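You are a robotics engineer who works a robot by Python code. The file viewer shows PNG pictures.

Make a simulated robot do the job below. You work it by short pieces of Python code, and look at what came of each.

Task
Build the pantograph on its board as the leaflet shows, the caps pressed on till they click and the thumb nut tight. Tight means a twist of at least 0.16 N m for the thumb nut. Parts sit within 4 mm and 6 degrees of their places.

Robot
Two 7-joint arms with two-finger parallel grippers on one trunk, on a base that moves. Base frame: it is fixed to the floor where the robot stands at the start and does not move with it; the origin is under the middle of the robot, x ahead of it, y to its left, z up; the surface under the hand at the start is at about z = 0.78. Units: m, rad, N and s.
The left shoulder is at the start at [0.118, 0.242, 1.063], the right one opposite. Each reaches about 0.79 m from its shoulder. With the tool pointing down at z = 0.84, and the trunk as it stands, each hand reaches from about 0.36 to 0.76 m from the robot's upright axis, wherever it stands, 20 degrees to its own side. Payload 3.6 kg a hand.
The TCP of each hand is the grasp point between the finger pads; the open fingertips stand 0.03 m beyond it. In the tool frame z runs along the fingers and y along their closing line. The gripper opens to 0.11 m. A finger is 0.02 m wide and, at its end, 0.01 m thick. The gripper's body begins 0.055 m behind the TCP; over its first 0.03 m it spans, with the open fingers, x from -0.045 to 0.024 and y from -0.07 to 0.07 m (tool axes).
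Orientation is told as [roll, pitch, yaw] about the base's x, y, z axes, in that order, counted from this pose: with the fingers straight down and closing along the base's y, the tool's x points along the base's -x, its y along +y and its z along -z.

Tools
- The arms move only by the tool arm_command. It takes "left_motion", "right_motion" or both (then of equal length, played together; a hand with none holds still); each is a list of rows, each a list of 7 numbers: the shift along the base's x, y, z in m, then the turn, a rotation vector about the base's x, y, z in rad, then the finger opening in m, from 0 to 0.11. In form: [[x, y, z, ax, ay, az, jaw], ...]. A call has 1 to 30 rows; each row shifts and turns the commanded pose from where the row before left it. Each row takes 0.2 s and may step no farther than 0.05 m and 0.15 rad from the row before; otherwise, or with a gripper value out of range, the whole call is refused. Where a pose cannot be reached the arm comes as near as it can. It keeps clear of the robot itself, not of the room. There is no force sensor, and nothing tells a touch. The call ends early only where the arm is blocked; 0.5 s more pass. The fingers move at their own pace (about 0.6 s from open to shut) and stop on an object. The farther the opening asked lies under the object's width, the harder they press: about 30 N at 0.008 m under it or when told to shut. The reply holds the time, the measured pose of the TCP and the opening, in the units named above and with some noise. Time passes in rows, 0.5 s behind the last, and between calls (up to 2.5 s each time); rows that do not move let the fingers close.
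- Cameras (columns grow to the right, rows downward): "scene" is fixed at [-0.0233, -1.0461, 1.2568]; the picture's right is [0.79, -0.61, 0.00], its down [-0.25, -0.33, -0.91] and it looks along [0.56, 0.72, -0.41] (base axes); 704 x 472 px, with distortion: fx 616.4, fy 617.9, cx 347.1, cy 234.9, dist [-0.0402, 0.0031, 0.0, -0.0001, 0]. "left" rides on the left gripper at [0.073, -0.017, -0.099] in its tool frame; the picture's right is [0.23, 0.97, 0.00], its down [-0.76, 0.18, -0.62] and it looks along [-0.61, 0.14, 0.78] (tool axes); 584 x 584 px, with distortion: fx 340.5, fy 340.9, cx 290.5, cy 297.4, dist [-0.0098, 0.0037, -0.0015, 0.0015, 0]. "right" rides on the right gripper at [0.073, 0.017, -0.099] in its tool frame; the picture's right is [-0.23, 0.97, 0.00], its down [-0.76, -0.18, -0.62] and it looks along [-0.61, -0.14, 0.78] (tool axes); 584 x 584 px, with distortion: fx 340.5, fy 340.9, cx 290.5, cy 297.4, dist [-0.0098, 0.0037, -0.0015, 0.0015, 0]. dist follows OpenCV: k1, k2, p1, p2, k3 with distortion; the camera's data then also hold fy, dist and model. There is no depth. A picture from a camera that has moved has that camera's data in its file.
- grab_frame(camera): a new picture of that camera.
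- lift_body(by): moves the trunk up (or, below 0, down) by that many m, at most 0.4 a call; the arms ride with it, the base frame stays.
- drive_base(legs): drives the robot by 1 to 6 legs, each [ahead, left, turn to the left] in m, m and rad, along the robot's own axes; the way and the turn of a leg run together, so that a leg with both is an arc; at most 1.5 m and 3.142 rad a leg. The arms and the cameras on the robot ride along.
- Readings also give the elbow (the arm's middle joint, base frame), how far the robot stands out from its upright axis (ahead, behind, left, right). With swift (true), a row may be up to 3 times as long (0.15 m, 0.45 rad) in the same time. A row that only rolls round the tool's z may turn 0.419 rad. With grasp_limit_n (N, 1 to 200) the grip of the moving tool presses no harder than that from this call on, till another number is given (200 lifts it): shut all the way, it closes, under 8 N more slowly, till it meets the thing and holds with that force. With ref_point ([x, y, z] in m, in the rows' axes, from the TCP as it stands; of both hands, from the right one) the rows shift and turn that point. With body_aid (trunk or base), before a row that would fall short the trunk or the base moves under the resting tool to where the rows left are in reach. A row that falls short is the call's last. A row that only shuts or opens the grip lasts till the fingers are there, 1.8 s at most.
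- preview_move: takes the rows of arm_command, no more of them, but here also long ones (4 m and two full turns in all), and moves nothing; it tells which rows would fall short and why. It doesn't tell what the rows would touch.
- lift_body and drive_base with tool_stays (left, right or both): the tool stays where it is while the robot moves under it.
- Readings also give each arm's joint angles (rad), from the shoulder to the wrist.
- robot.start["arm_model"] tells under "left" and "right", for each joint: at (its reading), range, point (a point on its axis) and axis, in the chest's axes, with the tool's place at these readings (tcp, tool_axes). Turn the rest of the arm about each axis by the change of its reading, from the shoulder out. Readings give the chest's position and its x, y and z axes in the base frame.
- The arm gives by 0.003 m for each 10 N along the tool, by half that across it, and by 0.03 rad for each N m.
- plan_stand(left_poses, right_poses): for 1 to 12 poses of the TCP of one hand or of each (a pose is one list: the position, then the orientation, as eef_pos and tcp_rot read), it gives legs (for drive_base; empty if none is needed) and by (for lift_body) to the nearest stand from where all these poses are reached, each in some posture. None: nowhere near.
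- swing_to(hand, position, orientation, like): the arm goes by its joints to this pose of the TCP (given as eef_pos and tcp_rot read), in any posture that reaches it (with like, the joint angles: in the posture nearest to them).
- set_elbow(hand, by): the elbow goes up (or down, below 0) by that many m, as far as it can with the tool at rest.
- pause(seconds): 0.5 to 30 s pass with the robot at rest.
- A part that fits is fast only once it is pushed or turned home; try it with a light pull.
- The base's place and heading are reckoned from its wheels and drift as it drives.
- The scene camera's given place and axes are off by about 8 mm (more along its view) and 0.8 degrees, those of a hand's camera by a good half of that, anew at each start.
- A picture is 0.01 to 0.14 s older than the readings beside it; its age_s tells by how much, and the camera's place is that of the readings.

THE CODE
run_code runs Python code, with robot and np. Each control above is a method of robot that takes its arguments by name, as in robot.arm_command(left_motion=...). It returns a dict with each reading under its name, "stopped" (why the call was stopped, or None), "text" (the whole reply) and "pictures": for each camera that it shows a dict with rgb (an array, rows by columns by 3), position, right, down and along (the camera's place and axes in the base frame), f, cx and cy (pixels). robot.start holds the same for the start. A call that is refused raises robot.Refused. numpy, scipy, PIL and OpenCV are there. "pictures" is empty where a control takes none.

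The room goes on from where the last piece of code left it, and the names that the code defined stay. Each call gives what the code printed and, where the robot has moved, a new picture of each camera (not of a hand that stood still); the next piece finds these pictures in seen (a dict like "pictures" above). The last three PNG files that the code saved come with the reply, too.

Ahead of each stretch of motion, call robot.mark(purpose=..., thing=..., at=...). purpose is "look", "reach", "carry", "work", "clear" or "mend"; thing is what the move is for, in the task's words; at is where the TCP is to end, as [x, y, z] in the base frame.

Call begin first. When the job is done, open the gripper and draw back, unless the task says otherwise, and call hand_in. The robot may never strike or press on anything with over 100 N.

Request:
begin()

```text
The code runs in /workdir/runs/start0.
time: 0.0
left_eef_pos: [0.321, 0.3506, 1.0468]
left_tcp_rot: [0.0, -0.003, 0.001]
left_finger_gap: 0.1098
left_joint angles: [0.693, 2.281, -0.045, 2.339, 2.861, -1.709, 1.059]
left_elbow: [0.0605, 0.4815, 1.2622]
right_eef_pos: [0.4532, 0.0199, 1.0442]
right_tcp_rot: [0.001, 0.0, 0.0]
right_finger_gap: 0.1097
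right_joint angles: [2.363, 0.161, -1.616, 1.613, -1.691, 1.937, -2.327]
right_elbow: [0.3906, -0.2619, 1.215]
trunk travel left (down, up): [-0.181, 0.582]
robot x, y, heading: [-0.0007, 0.0002, -0.003]
stands out: [0.512, 0.27, 0.558, 0.316]
chest position: [0.0985, 0.0003, 1.0678]
chest axes: [[0.9617, 0.0, -0.274], [0.0, 1.0, -0.0002], [0.274, 0.0002, 0.9617]]
at 0 s; pictures: scene, right, left
```

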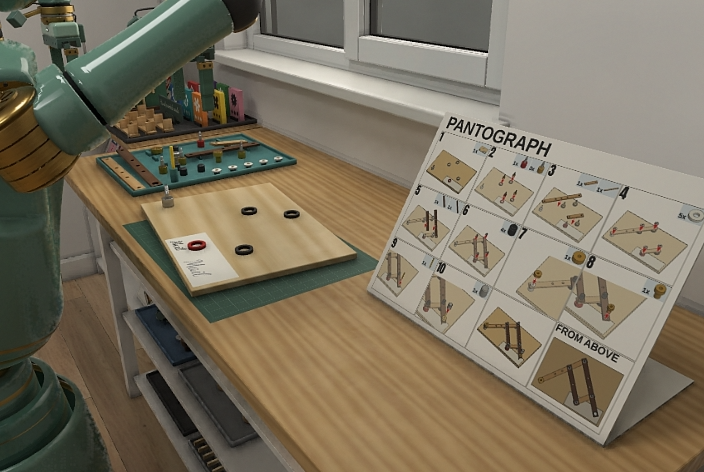

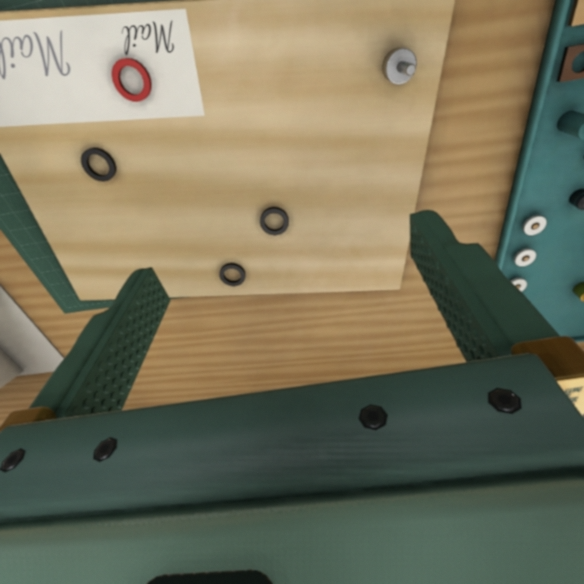

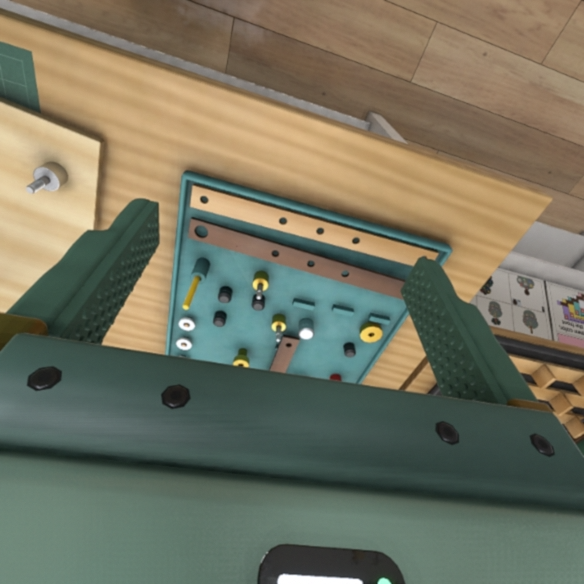

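```python
from PIL import Image
import cv2
print(robot.start.keys())
P=robot.start['pictures']
for k,v in P.items():
    print(k,{a:b for a,b in v.items() if a!='rgb'})
print(robot.start['arm_model'])
def crop(img,box,s,name):
    im=Image.fromarray(img).crop(box)
    im=im.resize((int(im.width*s),int(im.height*s)),Image.LANCZOS); im.save(name)
crop(P['scene']['rgb'],(360,100,704,460),4,'leaf.png')
crop(P['scene']['rgb'],(80,110,390,330),4,'tray.png')
```

```text
dict_keys(['stopped', 'text', 'time', 'left_eef_pos', 'left_tcp_rot', 'left_finger_gap', 'left_joint angles', 'left_elbow', 'right_eef_pos', 'right_tcp_rot', 'right_finger_gap', 'right_joint angles', 'right_elbow', 'trunk travel left (down, up)', 'robot x, y, heading', 'stands out', 'chest position', 'chest axes', 'pictures', 'arm_model'])
scene {'position': array([-0.0233, -1.0461,  1.2568]), 'right': array([ 0.7891, -0.6142,  0.    ]), 'down': array([-0.253 , -0.325 , -0.9113]), 'along': array([ 0.5597,  0.7191, -0.4118]), 'f': 616.4, 'cx': 347.1, 'cy': 234.9, 'fy': 617.9, 'dist': array([-0.0402,  0.0031,  0.    , -0.0001,  0.    ]), 'model': 'radial', 'age_s': 0.105}
right {'position': array([0.3794, 0.037 , 1.1422]), 'right': array([ 2.255e-01,  9.742e-01, -3.000e-04]), 'down': array([ 0.7617, -0.1761,  0.6235]), 'along': array([ 0.6075, -0.1408, -0.7818]), 'f': 340.5, 'cx': 290.5, 'cy': 297.4, 'fy': 340.9, 'dist': array([-0.0098,  0.0037, -0.0015,  0.0015,  0.    ]), 'model': 'radial', 'age_s': 0.094}
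left {'position': array([0.2493, 0.3348, 1.1463]), 'right': array([-0.2281,  0.9736, -0.0022]), 'down': array([0.7596, 0.1793, 0.6252]), 'along': array([ 0.6091,  0.1409, -0.7805]), 'f': 340.5, 'cx': 290.5, 'cy': 297.4, 'fy': 340.9, 'dist': array([-0.0098,  0.0037, -0.0015,  0.0015,  0.    ]), 'model': 'radial', 'age_s': 0.12}
{'left': {'at': [0.69359, 2.28097, -0.04538, 2.33874, 2.8599, -1.70868, 1.05854], 'range': [[-1.15192, 2.96706], [-0.40143, 2.56563], [-2.56563, 2.56563], [0.03491, 2.51327], [-2.86234, 2.86234], [-2.86234, 2.86234], [-3.00197, 3.00197]], 'point': [[0.0193, 0.1735, 0.0002], [0.0193, 0.2415, 0.0002], [-0.0197, 0.3125, 0.0471], [-0.0878, 0.4789, 0.1744], [-0.0015, 0.4488, 0.2059], [0.1666, 0.3499, 0.224], [0.1817, 0.3499, 0.1711]], 'axis': [[0.0, -1.0, -0.0002], [0.7686, -0.0001, 0.6398], [0.4172, -0.7581, -0.5012], [0.4496, 0.6514, -0.6111], [-0.8579, 0.5054, -0.0925], [-0.8629, -0.4253, 0.2729], [-0.2754, -0.0004, 0.9613]], 'slides': [False, False, False, False, False, False, False], 'tcp': [0.2189, 0.35, 0.0413], 'tool_axes': [[-0.9613, -0.0009, -0.2754], [-0.001, 1.0, 0.0002], [0.2754, 0.0004, -0.9613]]}, 'right': {'at': [2.36248, 0.1597, -1.61617, 1.61199, -1.69087, 1.93784, -2.326], 'range': [[-1.15192, 2.96706], [-0.40143, 2.56563], [-2.56563, 2.56563], [0.03491, 2.51327], [-2.86234, 2.86234], [-2.86234, 2.86234], [-3.00197, 3.00197]], 'point': [[0.0194, -0.1739, 0.0001], [0.0194, -0.2419, 0.0001], [0.0843, -0.2568, 0.0659], [0.2399, -0.2628, 0.2218], [0.2709, -0.1748, 0.2472], [0.2934, 0.0195, 0.2575], [0.3085, 0.0195, 0.2046]], 'axis': [[0.0, -1.0, -0.0002], [0.712, 0.0001, -0.7022], [0.6933, -0.1591, 0.7029], [-0.7062, 0.0447, 0.7066], [0.1152, 0.992, 0.0524], [-0.4697, 0.5933, -0.6537], [0.2738, 0.0, -0.9618]], 'slides': [False, False, False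, False, False, False, False], 'tcp': [0.3454, 0.0195, 0.0747], 'tool_axes': [[-0.9618, -0.0003, -0.2738], [-0.0003, 1.0, -0.0001], [0.2738, 0.0, -0.9618]]}}
at 0 s; pictures: leaf.png, tray.png
```

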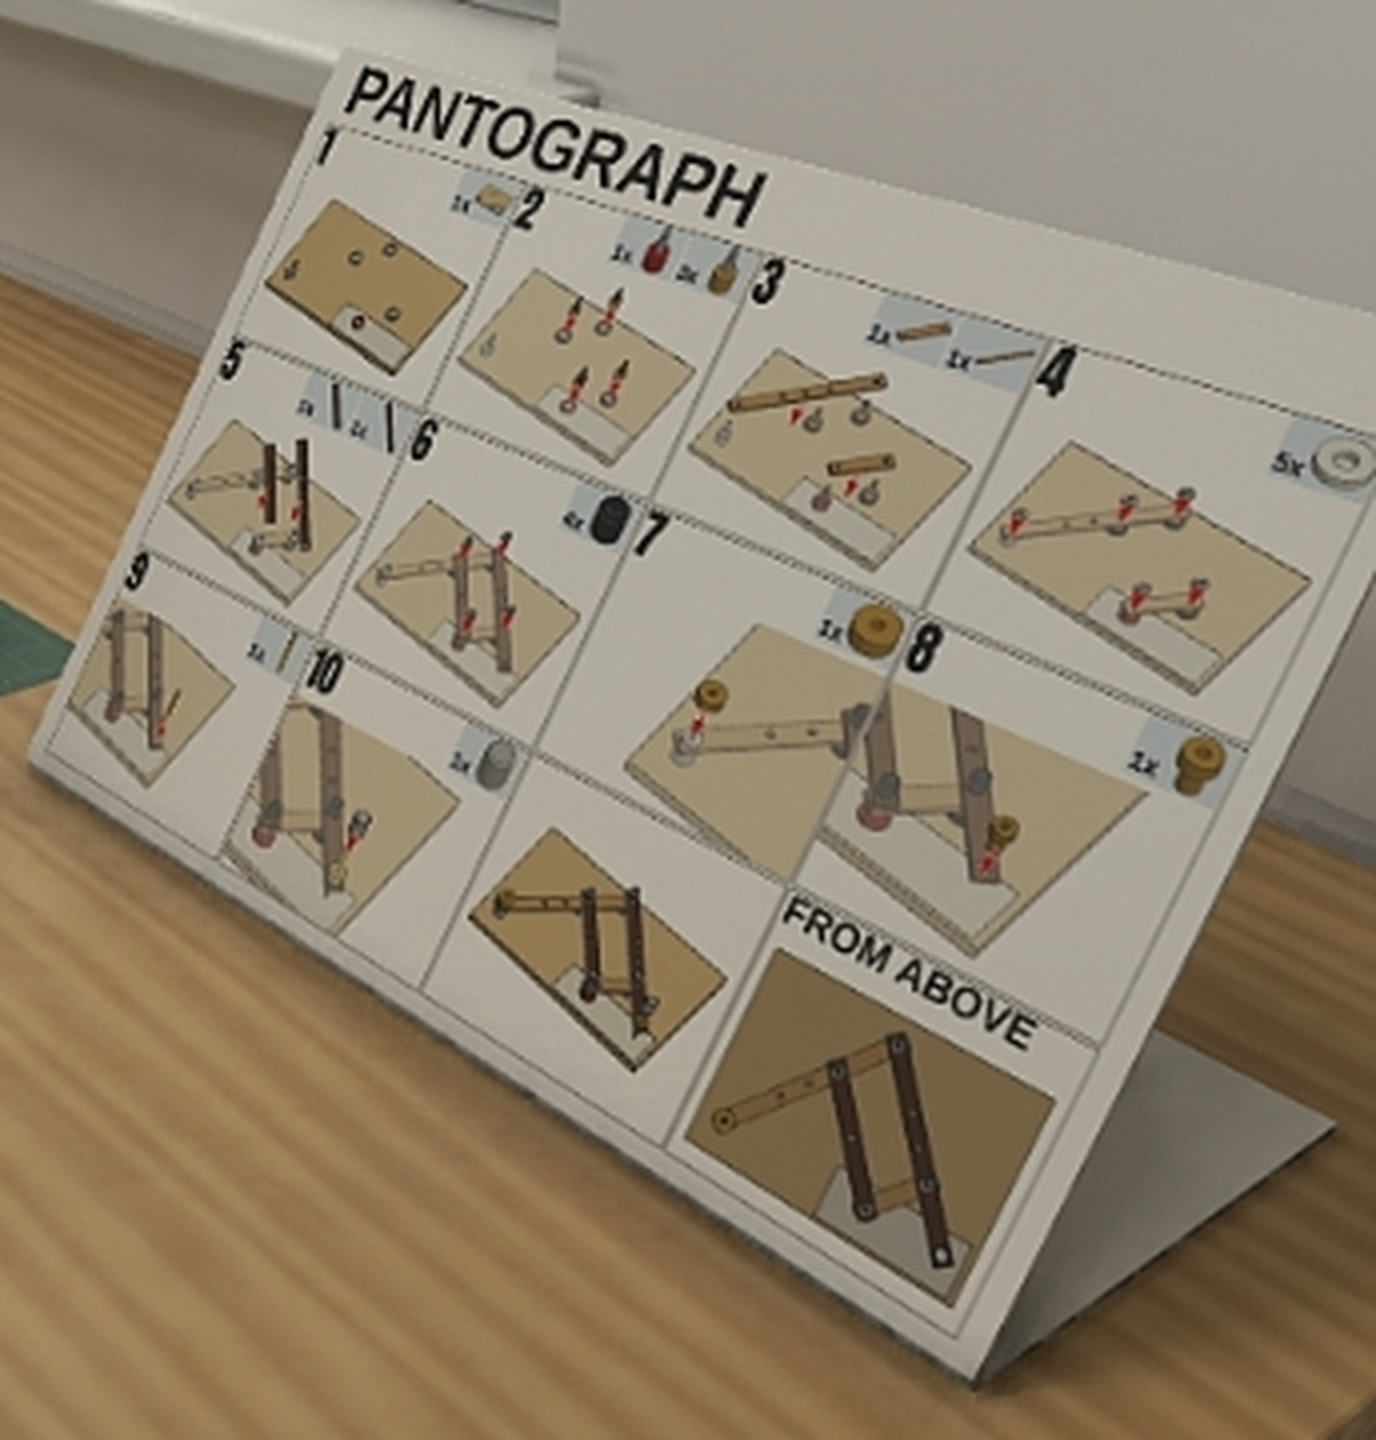

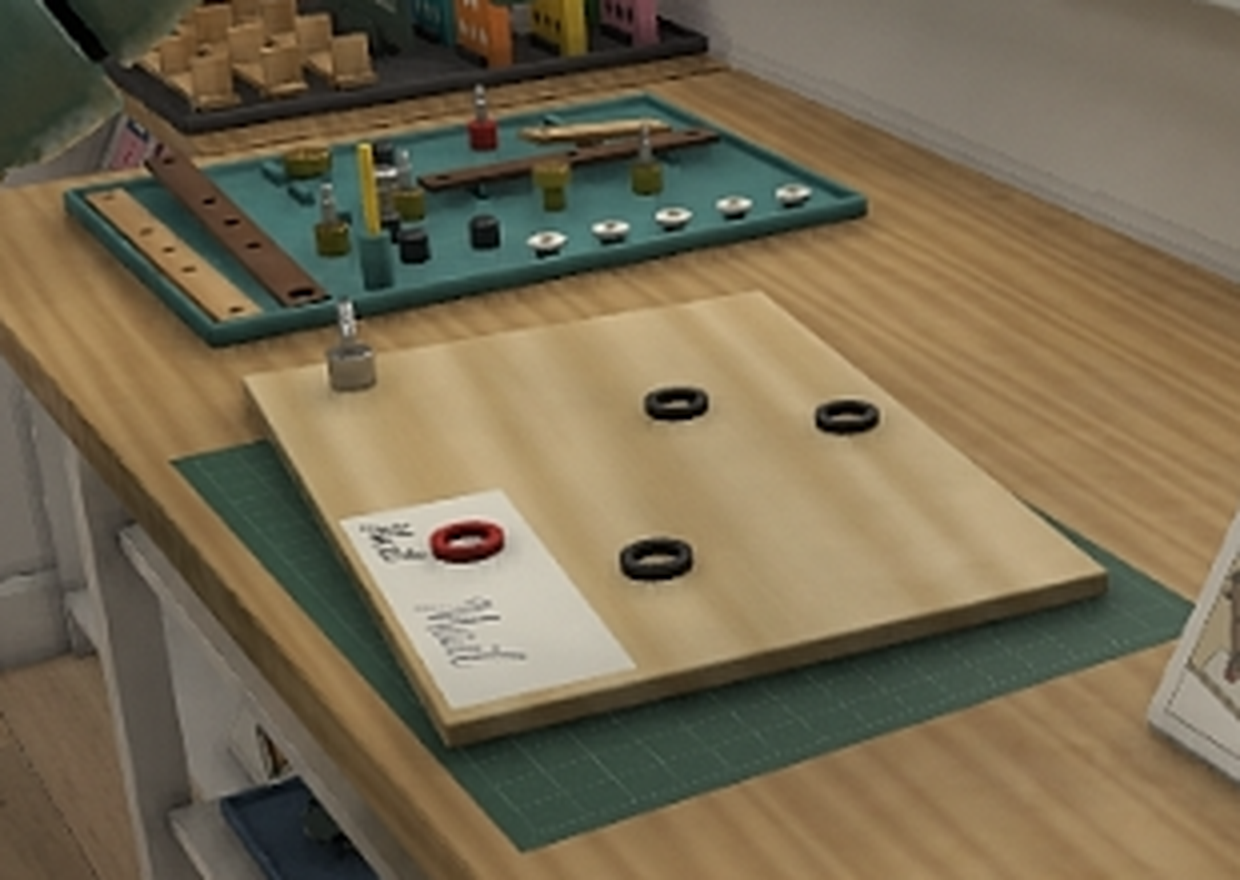

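```python
def avg(cam,n=8):
    ims=[]
    for i in range(n):
        r=robot.grab_frame(camera=cam)
        p=r['pictures'][cam]; ims.append(p['rgb'].astype(np.float32))
    p=dict(p); p['rgb']=np.clip(np.mean(ims,0)+.5,0,255).astype(np.uint8); p['f32']=np.mean(ims,0)
    return p,r
S0,r=avg('scene',12)
print(r.keys())
R0,_=avg('right',6); L0,_=avg('left',6)
# rectify leaflet
src=np.float32([[445,112],[704+28,182],[604,446],[367,291]])
crop(S0['rgb'],(415,125,570,250),9,'a.png')
crop(S0['rgb'],(520,170,704,345),8,'b.png')
crop(S0['rgb'],(365,200,540,380),8,'c.png')
```

```text
dict_keys(['stopped', 'text', 'taken', 'pictures'])
at 0 s; pictures: a.png, b.png, c.png
```

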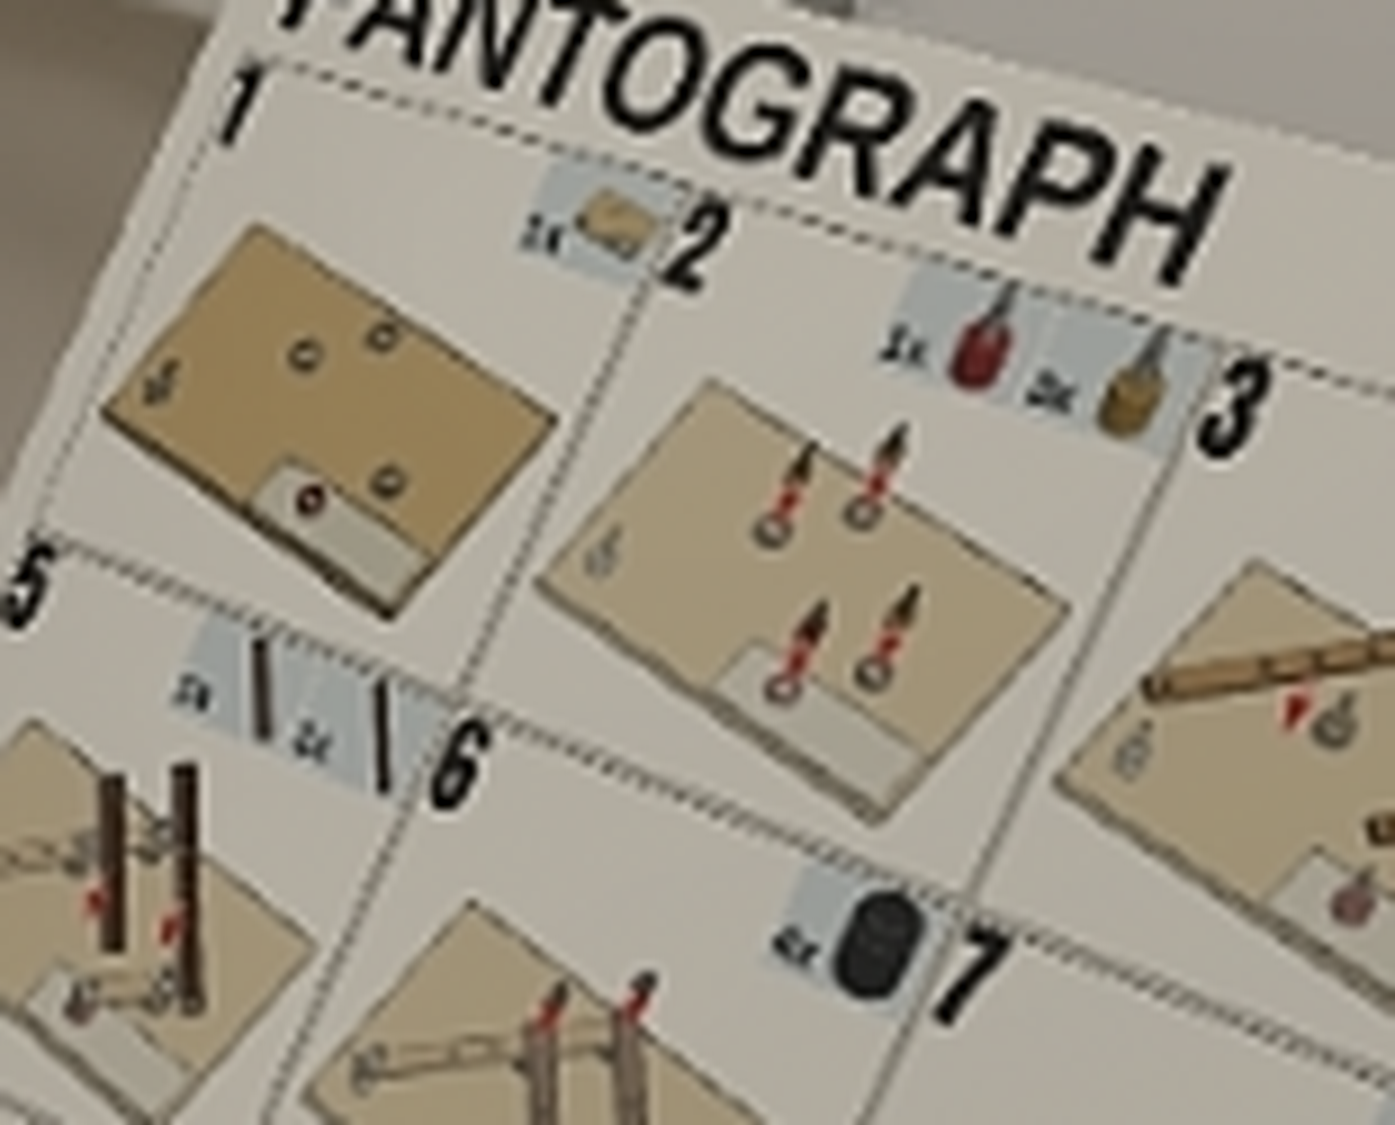

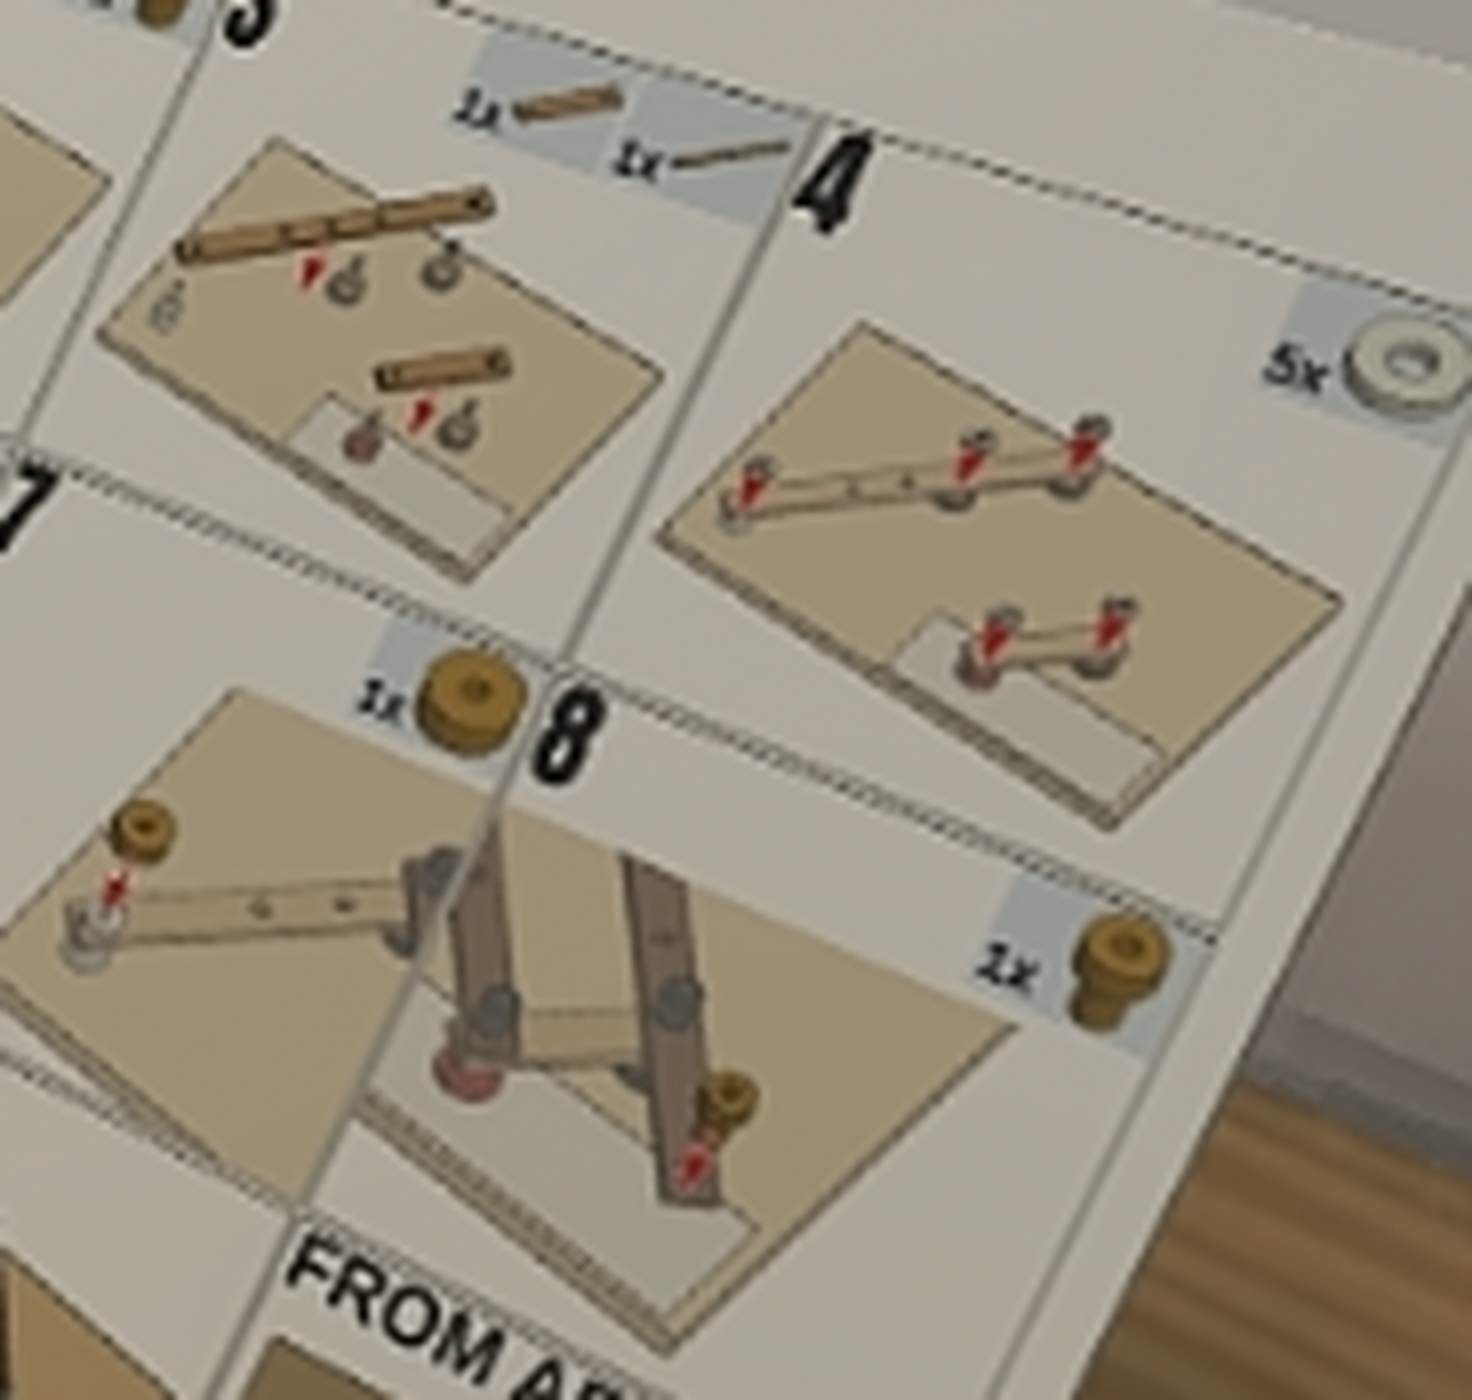

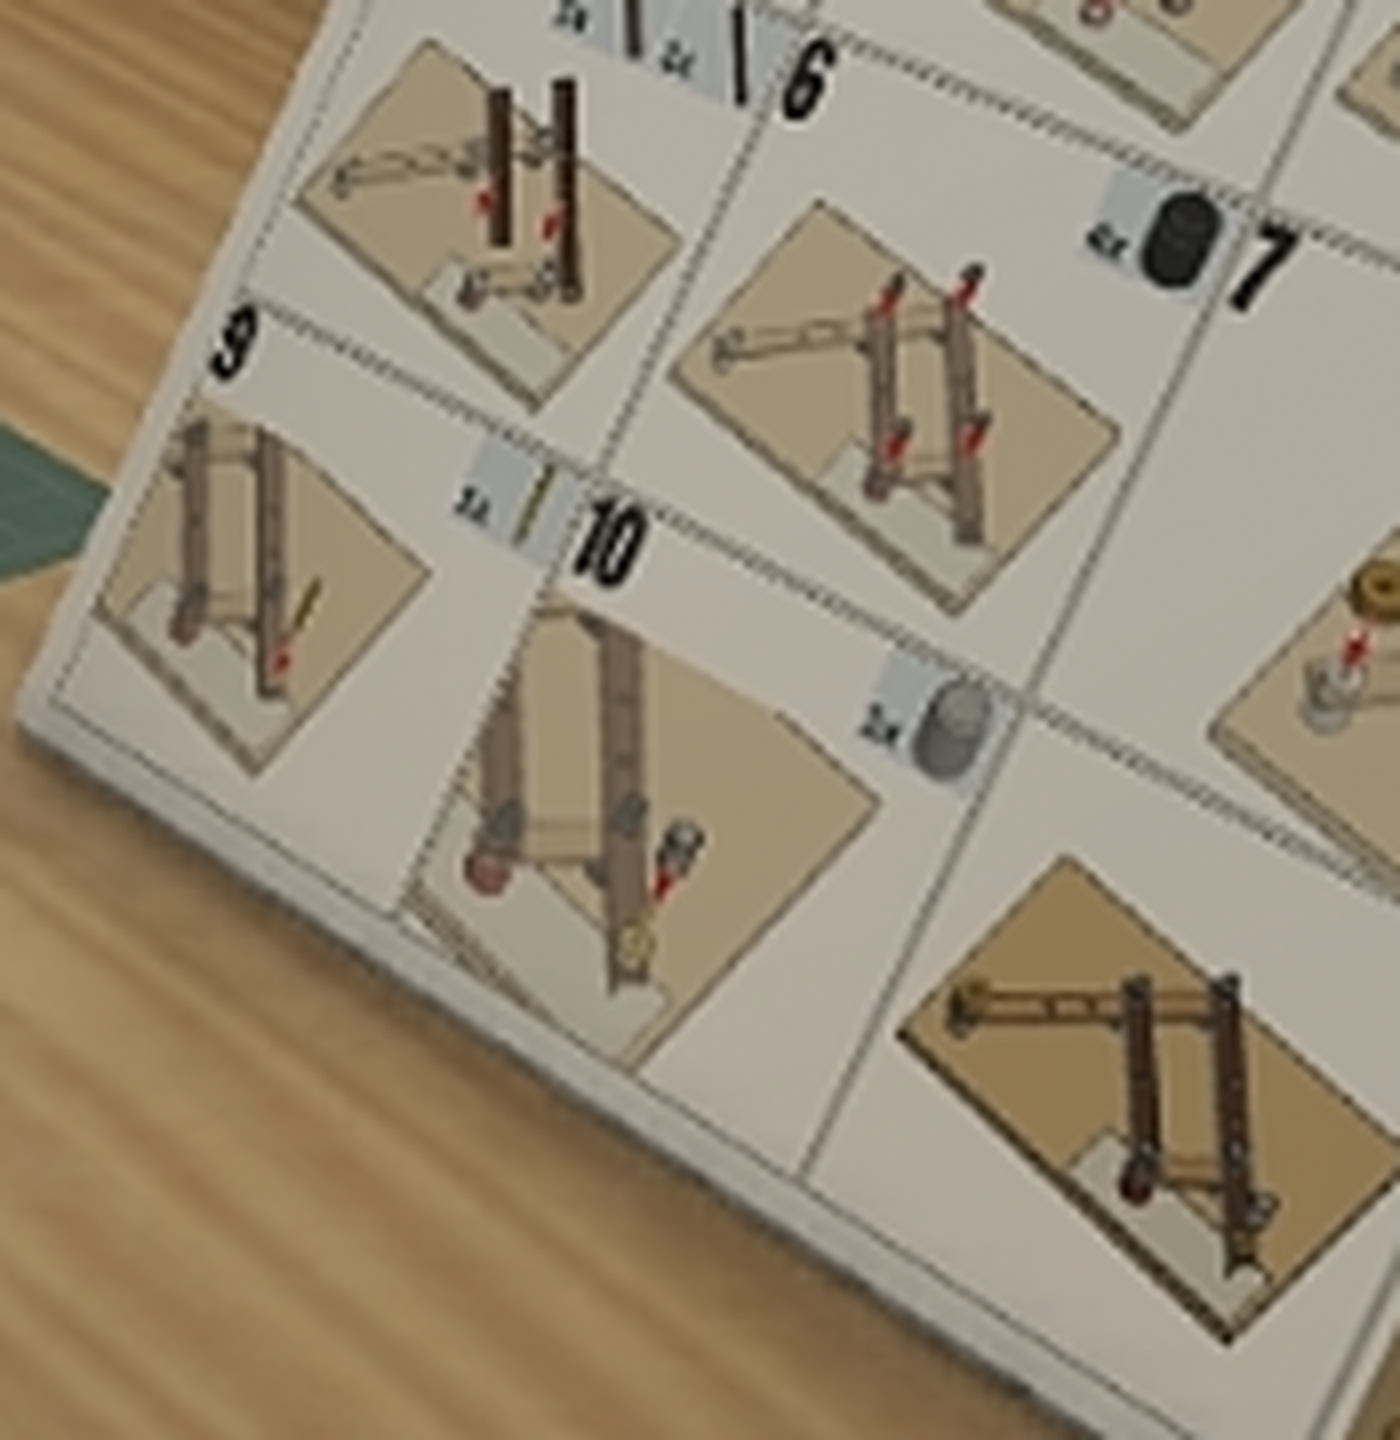

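```python
crop(S0['rgb'],(470,295,640,445),8,'a.png')
crop(S0['rgb'],(90,120,305,215),7,'b.png')
crop(L0['rgb'],(150,160,460,400),5,'c.png')
```

```text
at 0 s; pictures: a.png, b.png, c.png
```

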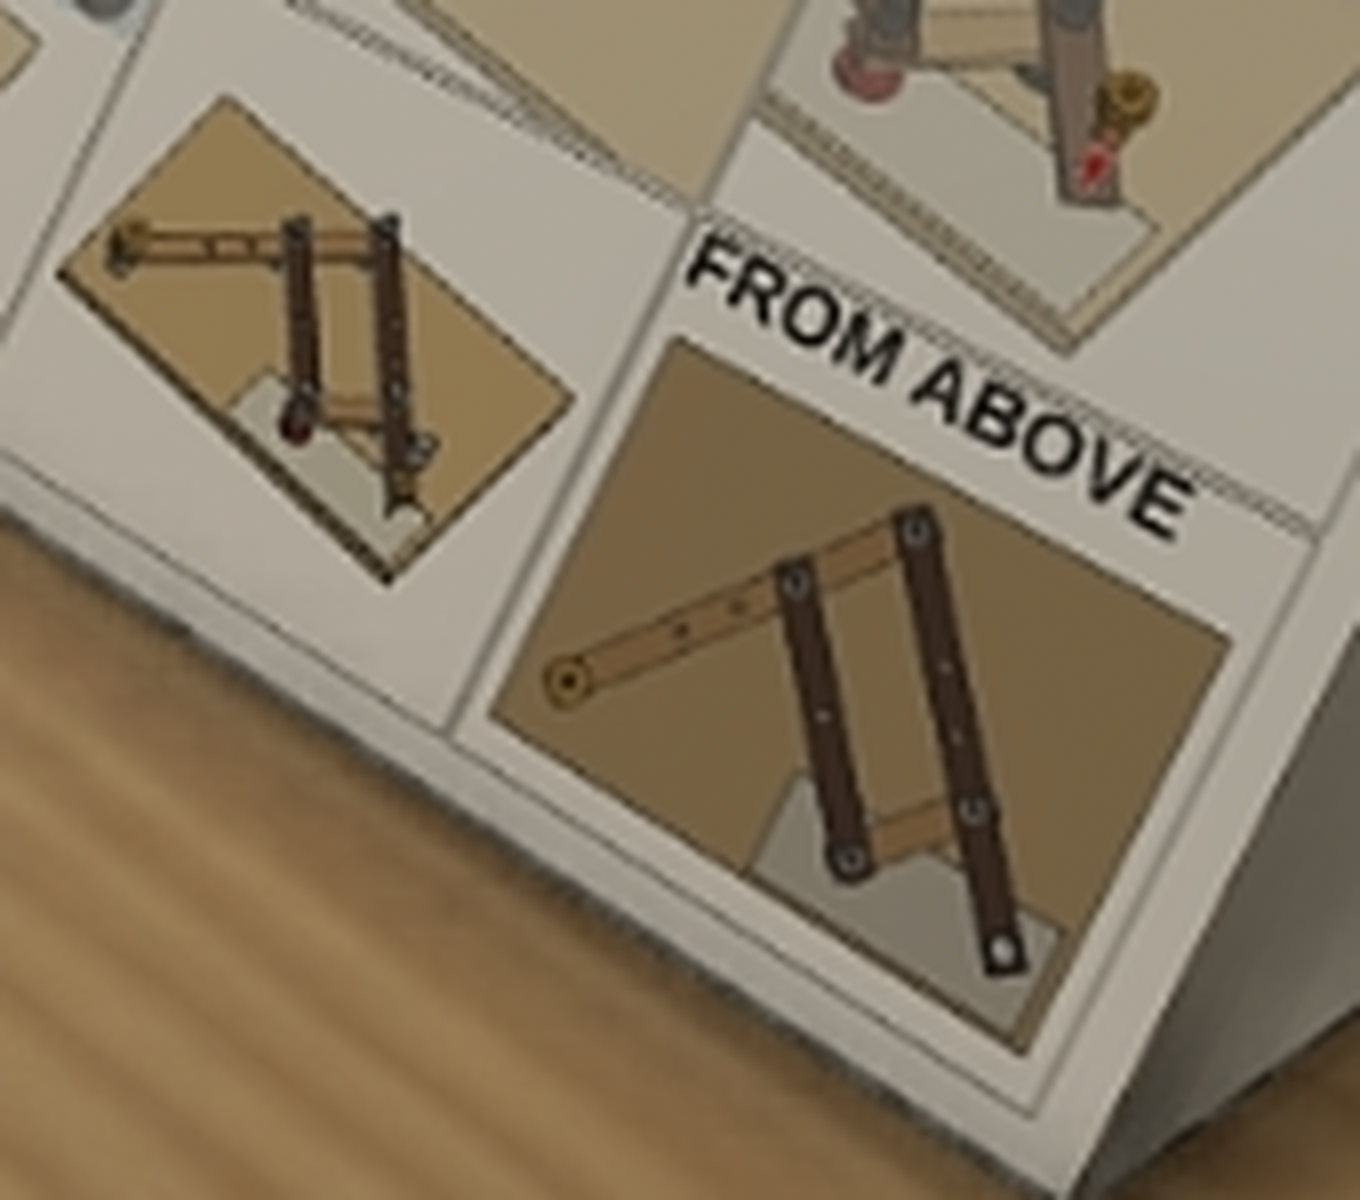

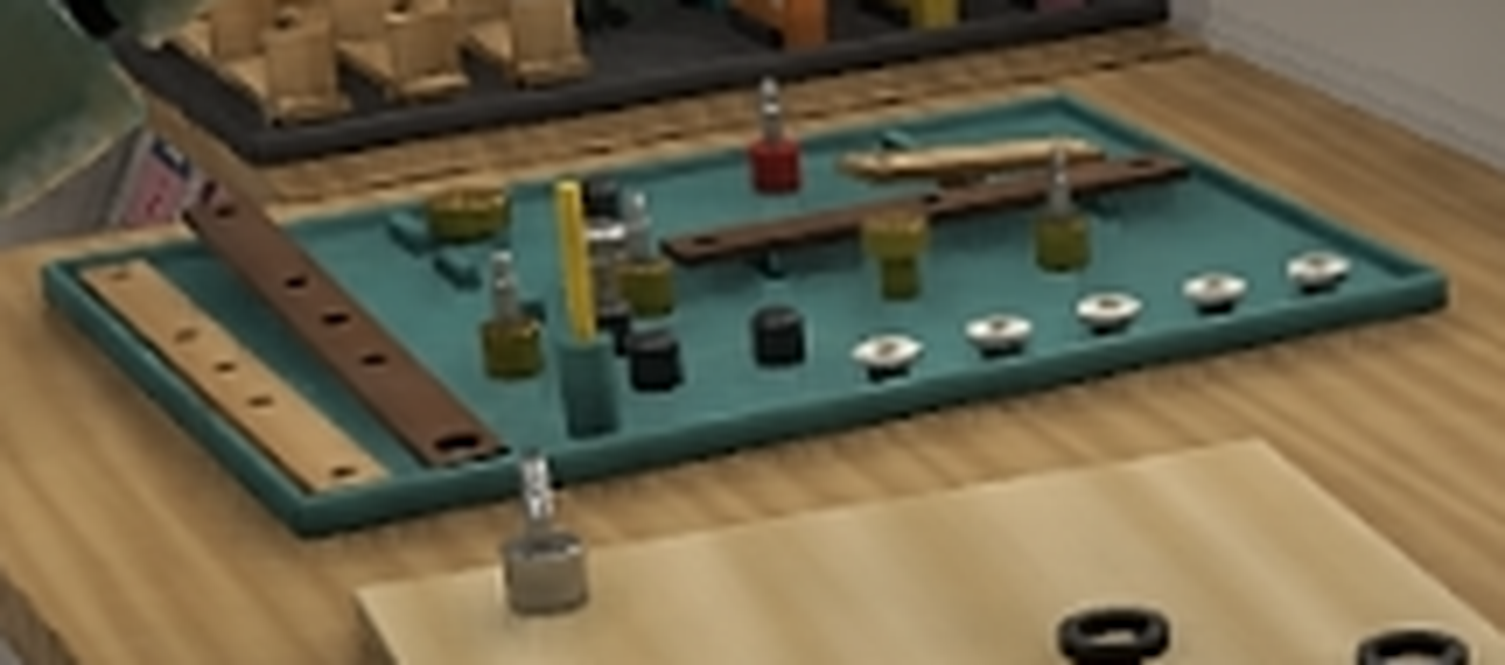

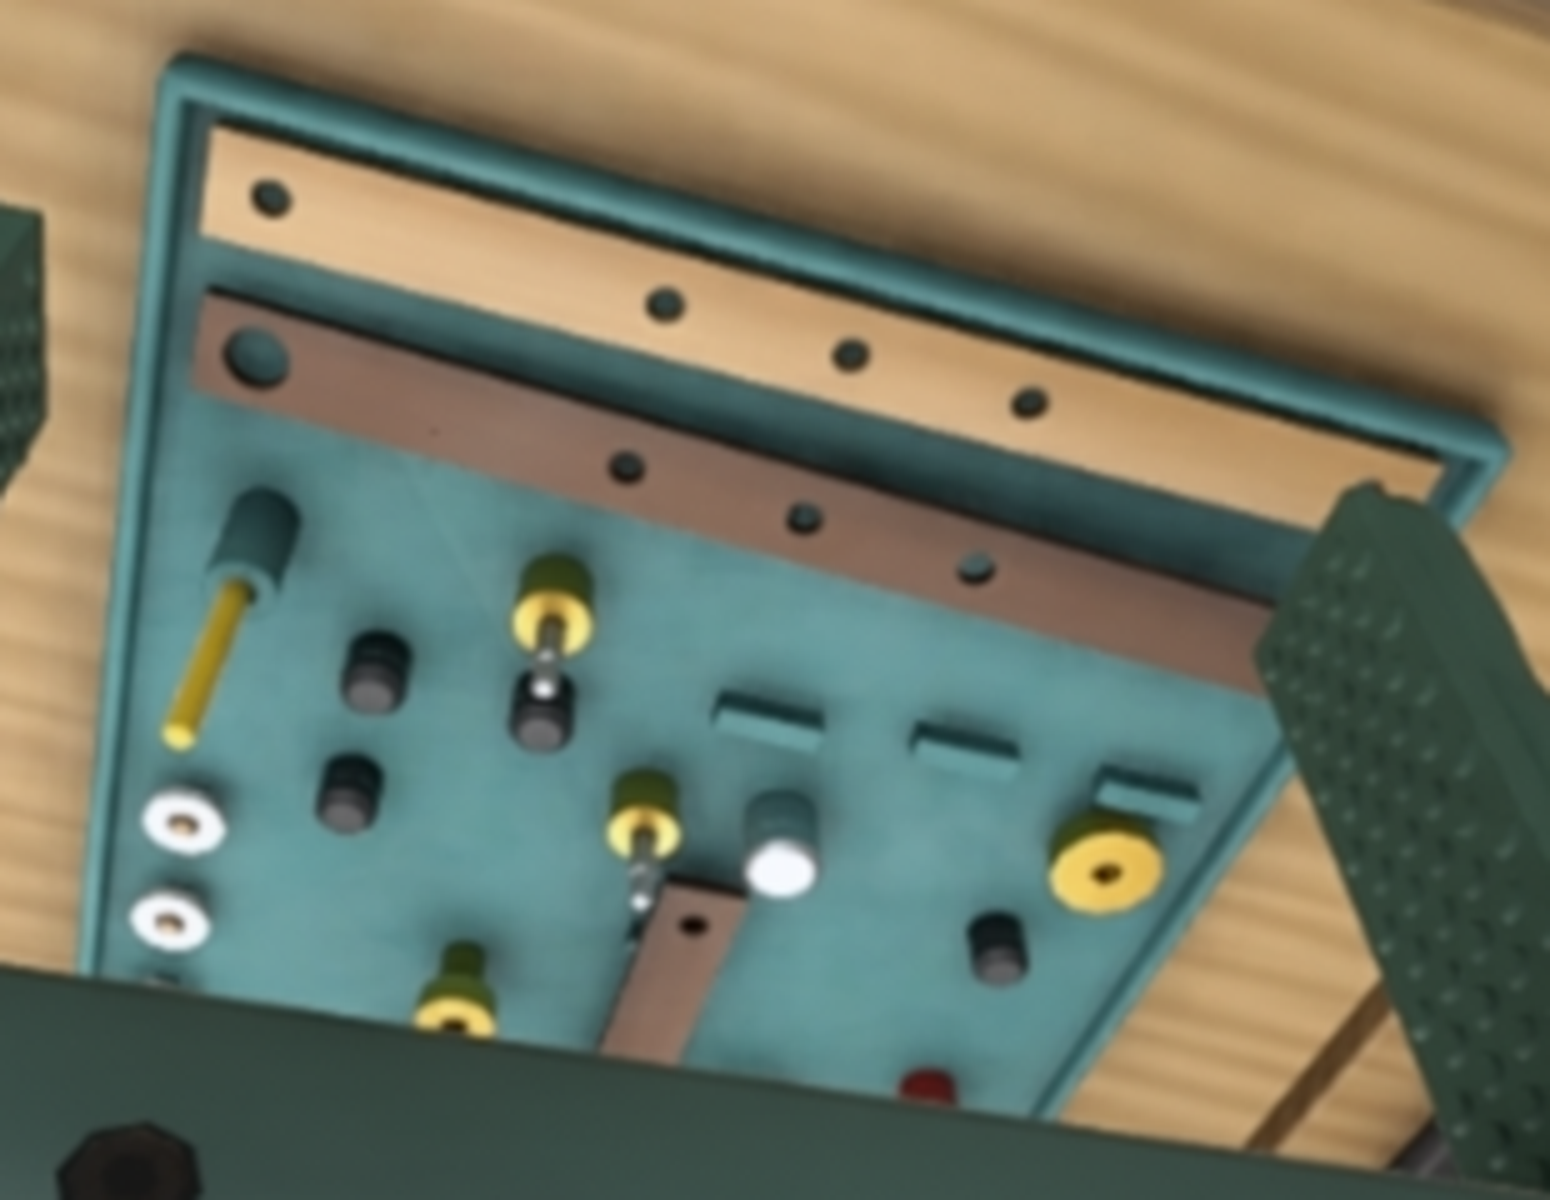

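```python
from scipy.spatial.transform import Rotation as Rot
np.set_printoptions(precision=4,suppress=True,linewidth=160)
def K_(p): return np.array([[p['f'],0,p['cx']],[0,p['fy'],p['cy']],[0,0,1.]])
def Rc(p):
    M=np.array([p['right'],p['down'],p['along']],float).T
    u,s,vt=np.linalg.svd(M); return u@vt
def ray(p,uv):
    n=cv2.undistortPoints(np.array(uv,float).reshape(-1,1,2),K_(p),np.array(p['dist'],float)).reshape(-1,2)
    d=np.c_[n,np.ones(len(n))]@Rc(p).T
    return d/np.linalg.norm(d,axis=1,keepdims=True)
def onz(p,uv,z):
    d=ray(p,uv); o=np.array(p['position']); t=(z-o[2])/d[:,2]
    return (o+d*t[:,None]).squeeze()
def proj(p,X):
    X=np.array(X,float).reshape(-1,3); c=(X-np.array(p['position']))@Rc(p)
    uv,_=cv2.projectPoints(c,np.zeros(3),np.zeros(3),K_(p),np.array(p['dist'],float))
    return uv.reshape(-1,2).squeeze()
def tri(obs):
    A=np.zeros((3,3));b=np.zeros(3)
    for p,uv in obs:
        d=ray(p,uv)[0];M=np.eye(3)-np.outer(d,d);A+=M;b+=M@np.array(p['position'])
    X=np.linalg.solve(A,b)
    return X,[np.round(proj(p,X)-np.array(uv),1) for p,uv in obs]
print('red',tri([(S0,(196.5,244)),(R0,(131,79))]))
print('C',tri([(S0,(243.7,248.5)),(R0,(98.5,164))]))
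print('A',tri([(S0,(248.7,210)),(R0,(274,220.5))]))
print('B',tri([(S0,(291.3,213.3)),(R0,(232,274))]))
print('post top',tri([(S0,(166,185.5)),(R0,(411,70)),(L0,(31,188))]))
print('washer1',tri([(S0,(216.3,169.5)),(R0,(534.5,225)),(L0,(186.3,324))]))
print('washer2',tri([(S0,(232.3,166.3)),(R0,(525,258)),(L0,(183.6,343.8))]))
print('board corner',tri([(S0,(269.7,182.5)),(R0,(401,289))]))
print('board corner',tri([(S0,(140.7,204)),(L0,(100,141))]))
print('pencil top',tri([(S0,(170.8,146)),(L0,(185.5,307))]))
print('nut top',tri([(S0,(156.5,148)),(L0,(370.7,334.3))]))
print('light hole',tri([(S0,(138.7,187)),(L0,(203.6,199.3))]))
print('dark hole',tri([(S0,(155,183)),(L0,(201,231.2))]))
print('dark hole',tri([(S0,(131.7,160)),(L0,(344.7,273.2))]))
print('light hole',tri([(S0,(116,167.3)),(L0,(355.5,240.2))]))
crop(R0['rgb'],(0,0,584,340),2.6,'a.png')
```

```text
red (array([ 0.3777, -0.1044,  0.7936]), [array([ 3.1, -0.8]), array([-0.8, -7.7])])
C (array([ 0.4351, -0.1716,  0.7945]), [array([ 3. , -1.5]), array([-0.6, -6.3])])
A (array([ 0.5331, -0.0169,  0.794 ]), [array([ 2.7, -1.7]), array([ 0.3, -5.9])])
B (array([ 0.5899, -0.0852,  0.7951]), [array([ 2.3, -2. ]), array([ 0.1, -4.9])])
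post top (array([0.4213, 0.1218, 0.8305]), [array([ 3., -1.]), array([ 1.6, -7.7]), array([ 0.8, -1.7])])
washer1 (array([0.6051, 0.2653, 0.7921]), [array([ 2.7, -1.7]), array([ 1.7, -5.7]), array([ 0.1, -1. ])])
washer2 (array([0.6473, 0.2627, 0.7928]), [array([ 2.7, -1.8]), array([ 1.7, -6. ]), array([-0.1, -0.7])])
board corner (array([0.6639, 0.1173, 0.7883]), [array([ 2.4, -2.1]), array([ 0.2, -5.7])])
board corner (array([0.3767, 0.1704, 0.7854]), [array([ 1.5, -0.9]), array([ 0.8, -3.8])])
pencil top (array([0.5002, 0.2789, 0.8662]), [array([ 1.4, -1.7]), array([ 1.3, -4.5])])
nut top (array([0.557 , 0.5257, 0.7944]), [array([ 1.3, -1.4]), array([ 0.9, -3.5])])
light hole (array([0.4128, 0.2758, 0.7859]), [array([ 1.7, -1.1]), array([ 1.2, -4.1])])
dark hole (array([0.4515, 0.2759, 0.7873]), [array([ 1.7, -1.3]), array([ 1.2, -4. ])])
dark hole (array([0.4637, 0.4548, 0.7959]), [array([ 1.6, -1.2]), array([ 1.4, -3.9])])
light hole (array([0.4229, 0.456 , 0.7843]), [array([ 1.8, -1.1]), array([ 1.6, -4. ])])
at 0 s; pictures: a.png
```

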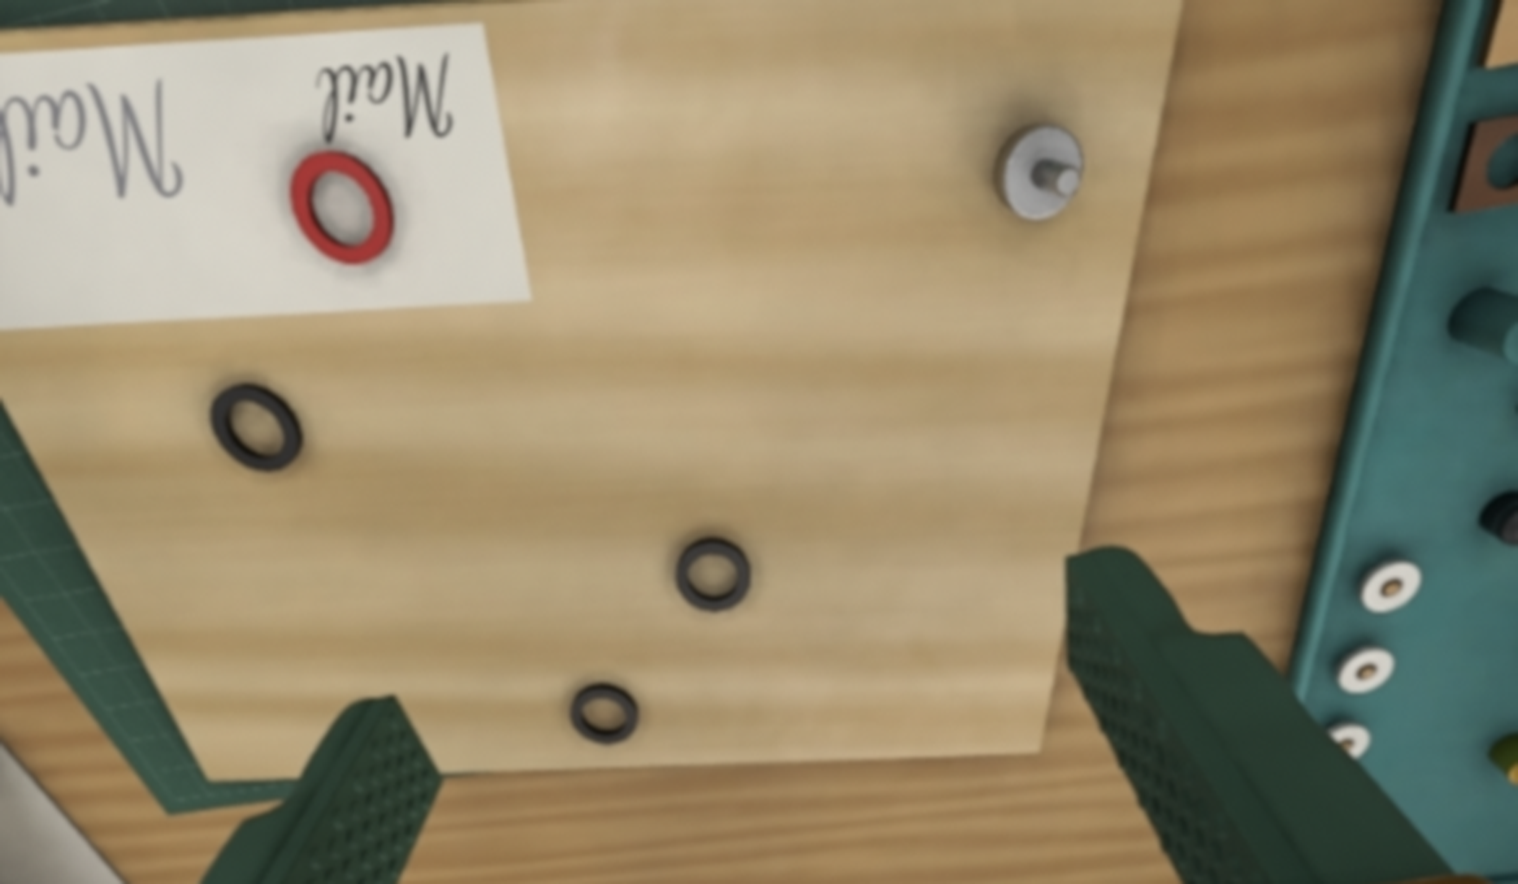

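```python
def sc(x,y): return (90+x/7-0.43,120+y/7-0.43)
off=np.array([2.0,-1.5])
for n,(x,y),z in [('red pin base',(775,182),0.776),('brass1 base',(512,367),0.776),('brass2',(645,305),0.776),('brass3',(1062,260),0.776),('sleeve',(900,290),0.776),('w1',(887,349),.792),('w5',(1317,266),.792),
  ('short light a',(842,160),.788),('short light b',(1100,148),.788),('short dark a',(705,241),.79),('short dark b',(1140,164),.79),
  ('tray c1',(300,512),.787),('tray c2',(1443,277),.787),('tray c3',(1062,95),.787),('tray c4',(45,263),.787)]:
    print(n,onz(S0,np.array(sc(x,y))+off,z))
print('table edge',onz(L0,[(150,50),(300,100),(550,199)],0.772))
print('table edge scene',onz(S0,[(66,178),(200,333),(330,470)],0.772))
print('leaflet',onz(S0,[(367,291),(604,446),(693,381)],0.772))
print('board',onz(S0,[(141,204),(270,182.5),(357,253),(192,291)],0.788))
print(robot.start['text'])
import inspect
print([m for m in dir(robot) if not m.startswith('_')])
```

```text
red pin base [0.689  0.5338 0.776 ]
brass1 base [0.5111 0.3752 0.776 ]
brass2 [0.5787 0.4135 0.776 ]
brass3 [0.7275 0.3676 0.776 ]
sleeve [0.6614 0.3715 0.776 ]
w1 [0.6036 0.2659 0.792 ]
w5 [0.7722 0.2563 0.792 ]
short light a [0.7064 0.5068 0.788 ]
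short light b [0.7962 0.4582 0.788 ]
short dark a [0.6123 0.431  0.79  ]
short dark b [0.7935 0.4214 0.79  ]
tray c1 [0.3883 0.2468 0.787 ]
tray c2 [0.8098 0.2303 0.787 ]
tray c3 [0.8265 0.5438 0.787 ]
tray c4 [0.4099 0.5691 0.787 ]
table edge [[0.2951 0.2153 0.772 ]
 [0.3027 0.3557 0.772 ]
 [0.3334 0.6583 0.772 ]]
table edge scene [[ 0.303   0.4828  0.772 ]
 [ 0.2644 -0.3372  0.772 ]
 [ 0.2577 -0.6561  0.772 ]]
leaflet [[ 0.5278 -0.3896  0.772 ]
 [ 0.5137 -0.8142  0.772 ]
 [ 0.706  -0.8223  0.772 ]]
board [[ 0.3704  0.16    0.788 ]
 [ 0.6528  0.1082  0.788 ]
 [ 0.5807 -0.2981  0.788 ]
 [ 0.2965 -0.246   0.788 ]]
time: 0.0
left_eef_pos: [0.321, 0.3506, 1.0468]
left_tcp_rot: [0.0, -0.003, 0.001]
left_finger_gap: 0.1098
left_joint angles: [0.693, 2.281, -0.045, 2.339, 2.861, -1.709, 1.059]
left_elbow: [0.0605, 0.4815, 1.2622]
right_eef_pos: [0.4532, 0.0199, 1.0442]
right_tcp_rot: [0.001, 0.0, 0.0]
right_finger_gap: 0.1097
right_joint angles: [2.363, 0.161, -1.616, 1.613, -1.691, 1.937, -2.327]
right_elbow: [0.3906, -0.2619, 1.215]
trunk travel left (down, up): [-0.181, 0.582]
robot x, y, heading: [-0.0007, 0.0002, -0.003]
stands out: [0.512, 0.27, 0.558, 0.316]
chest position: [0.0985, 0.0003, 1.0678]
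chest axes: [[0.9617, 0.0, -0.274], [0.0, 1.0, -0.0002], [0.274, 0.0002, 0.9617]]
['Refused', 'start']
at 0 s; pictures: none, as the robot has not moved
```

```python
d2r=np.pi/180
poses=[[0.69,0.534,0.81,0,0,0],[0.772,0.256,0.81,0,0,0],[0.75,0.48,0.81,0,0,-28*d2r],[0.42,0.41,0.81,0,0,-93*d2r],[0.46,0.41,0.81,0,0,87*d2r],
[0.358,-0.215,0.93,0,0,0],[0.358,-0.215,0.84,0,0,0],[0.59,-0.085,0.82,0,0,0],[0.42,0.12,0.85,0,0,0],[0.5,0.02,0.84,0,0,-50*d2r],[0.47,-0.15,0.84,0,0,29*d2r],[0.378,-0.104,0.82,0,0,0]]
r=robot.plan_stand(left_poses=poses); print(r['text'])
for p in poses:
    r=robot.plan_stand(left_poses=[p]); print(p, r['text'])
```

```text
legs: [[0.075, 0.15, 0.0], [0.0, 0.0, -0.524]]
by: 0.1
[0.69, 0.534, 0.81, 0, 0, 0] legs: [[0.075, 0.15, 0.0], [0.0, 0.0, -0.262]]
by: 0.0
[0.772, 0.256, 0.81, 0, 0, 0] legs: [[0.075, 0.075, 0.0], [0.0, 0.0, -0.524]]
by: 0.0
[0.75, 0.48, 0.81, 0, 0, -0.4886921905584123] legs: [[0.075, 0.225, 0.0], [0.0, 0.0, -0.524]]
by: 0.0
[0.42, 0.41, 0.81, 0, 0, -1.6231562043547265] legs: []
by: 0.0
[0.46, 0.41, 0.81, 0, 0, 1.5184364492350666] legs: []
by: 0.0
[0.358, -0.215, 0.93, 0, 0, 0] legs: [[0.0, -0.075, 0.0]]
by: 0.1
[0.358, -0.215, 0.84, 0, 0, 0] legs: [[0.0, -0.075, 0.0]]
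by: 0.0
[0.59, -0.085, 0.82, 0, 0, 0] legs: [[0.075, -0.075, 0.0]]
by: 0.0
[0.42, 0.12, 0.85, 0, 0, 0] legs: []
by: -0.1
[0.5, 0.02, 0.84, 0, 0, -0.8726646259971648] legs: [[0.0, 0.0, -0.262]]
by: 0.0
[0.47, -0.15, 0.84, 0, 0, 0.5061454830783556] legs: [[0.075, -0.075, 0.0]]
by: 0.1
[0.378, -0.104, 0.82, 0, 0, 0] legs: []
by: 0.0
at 0 s; pictures: scene
```

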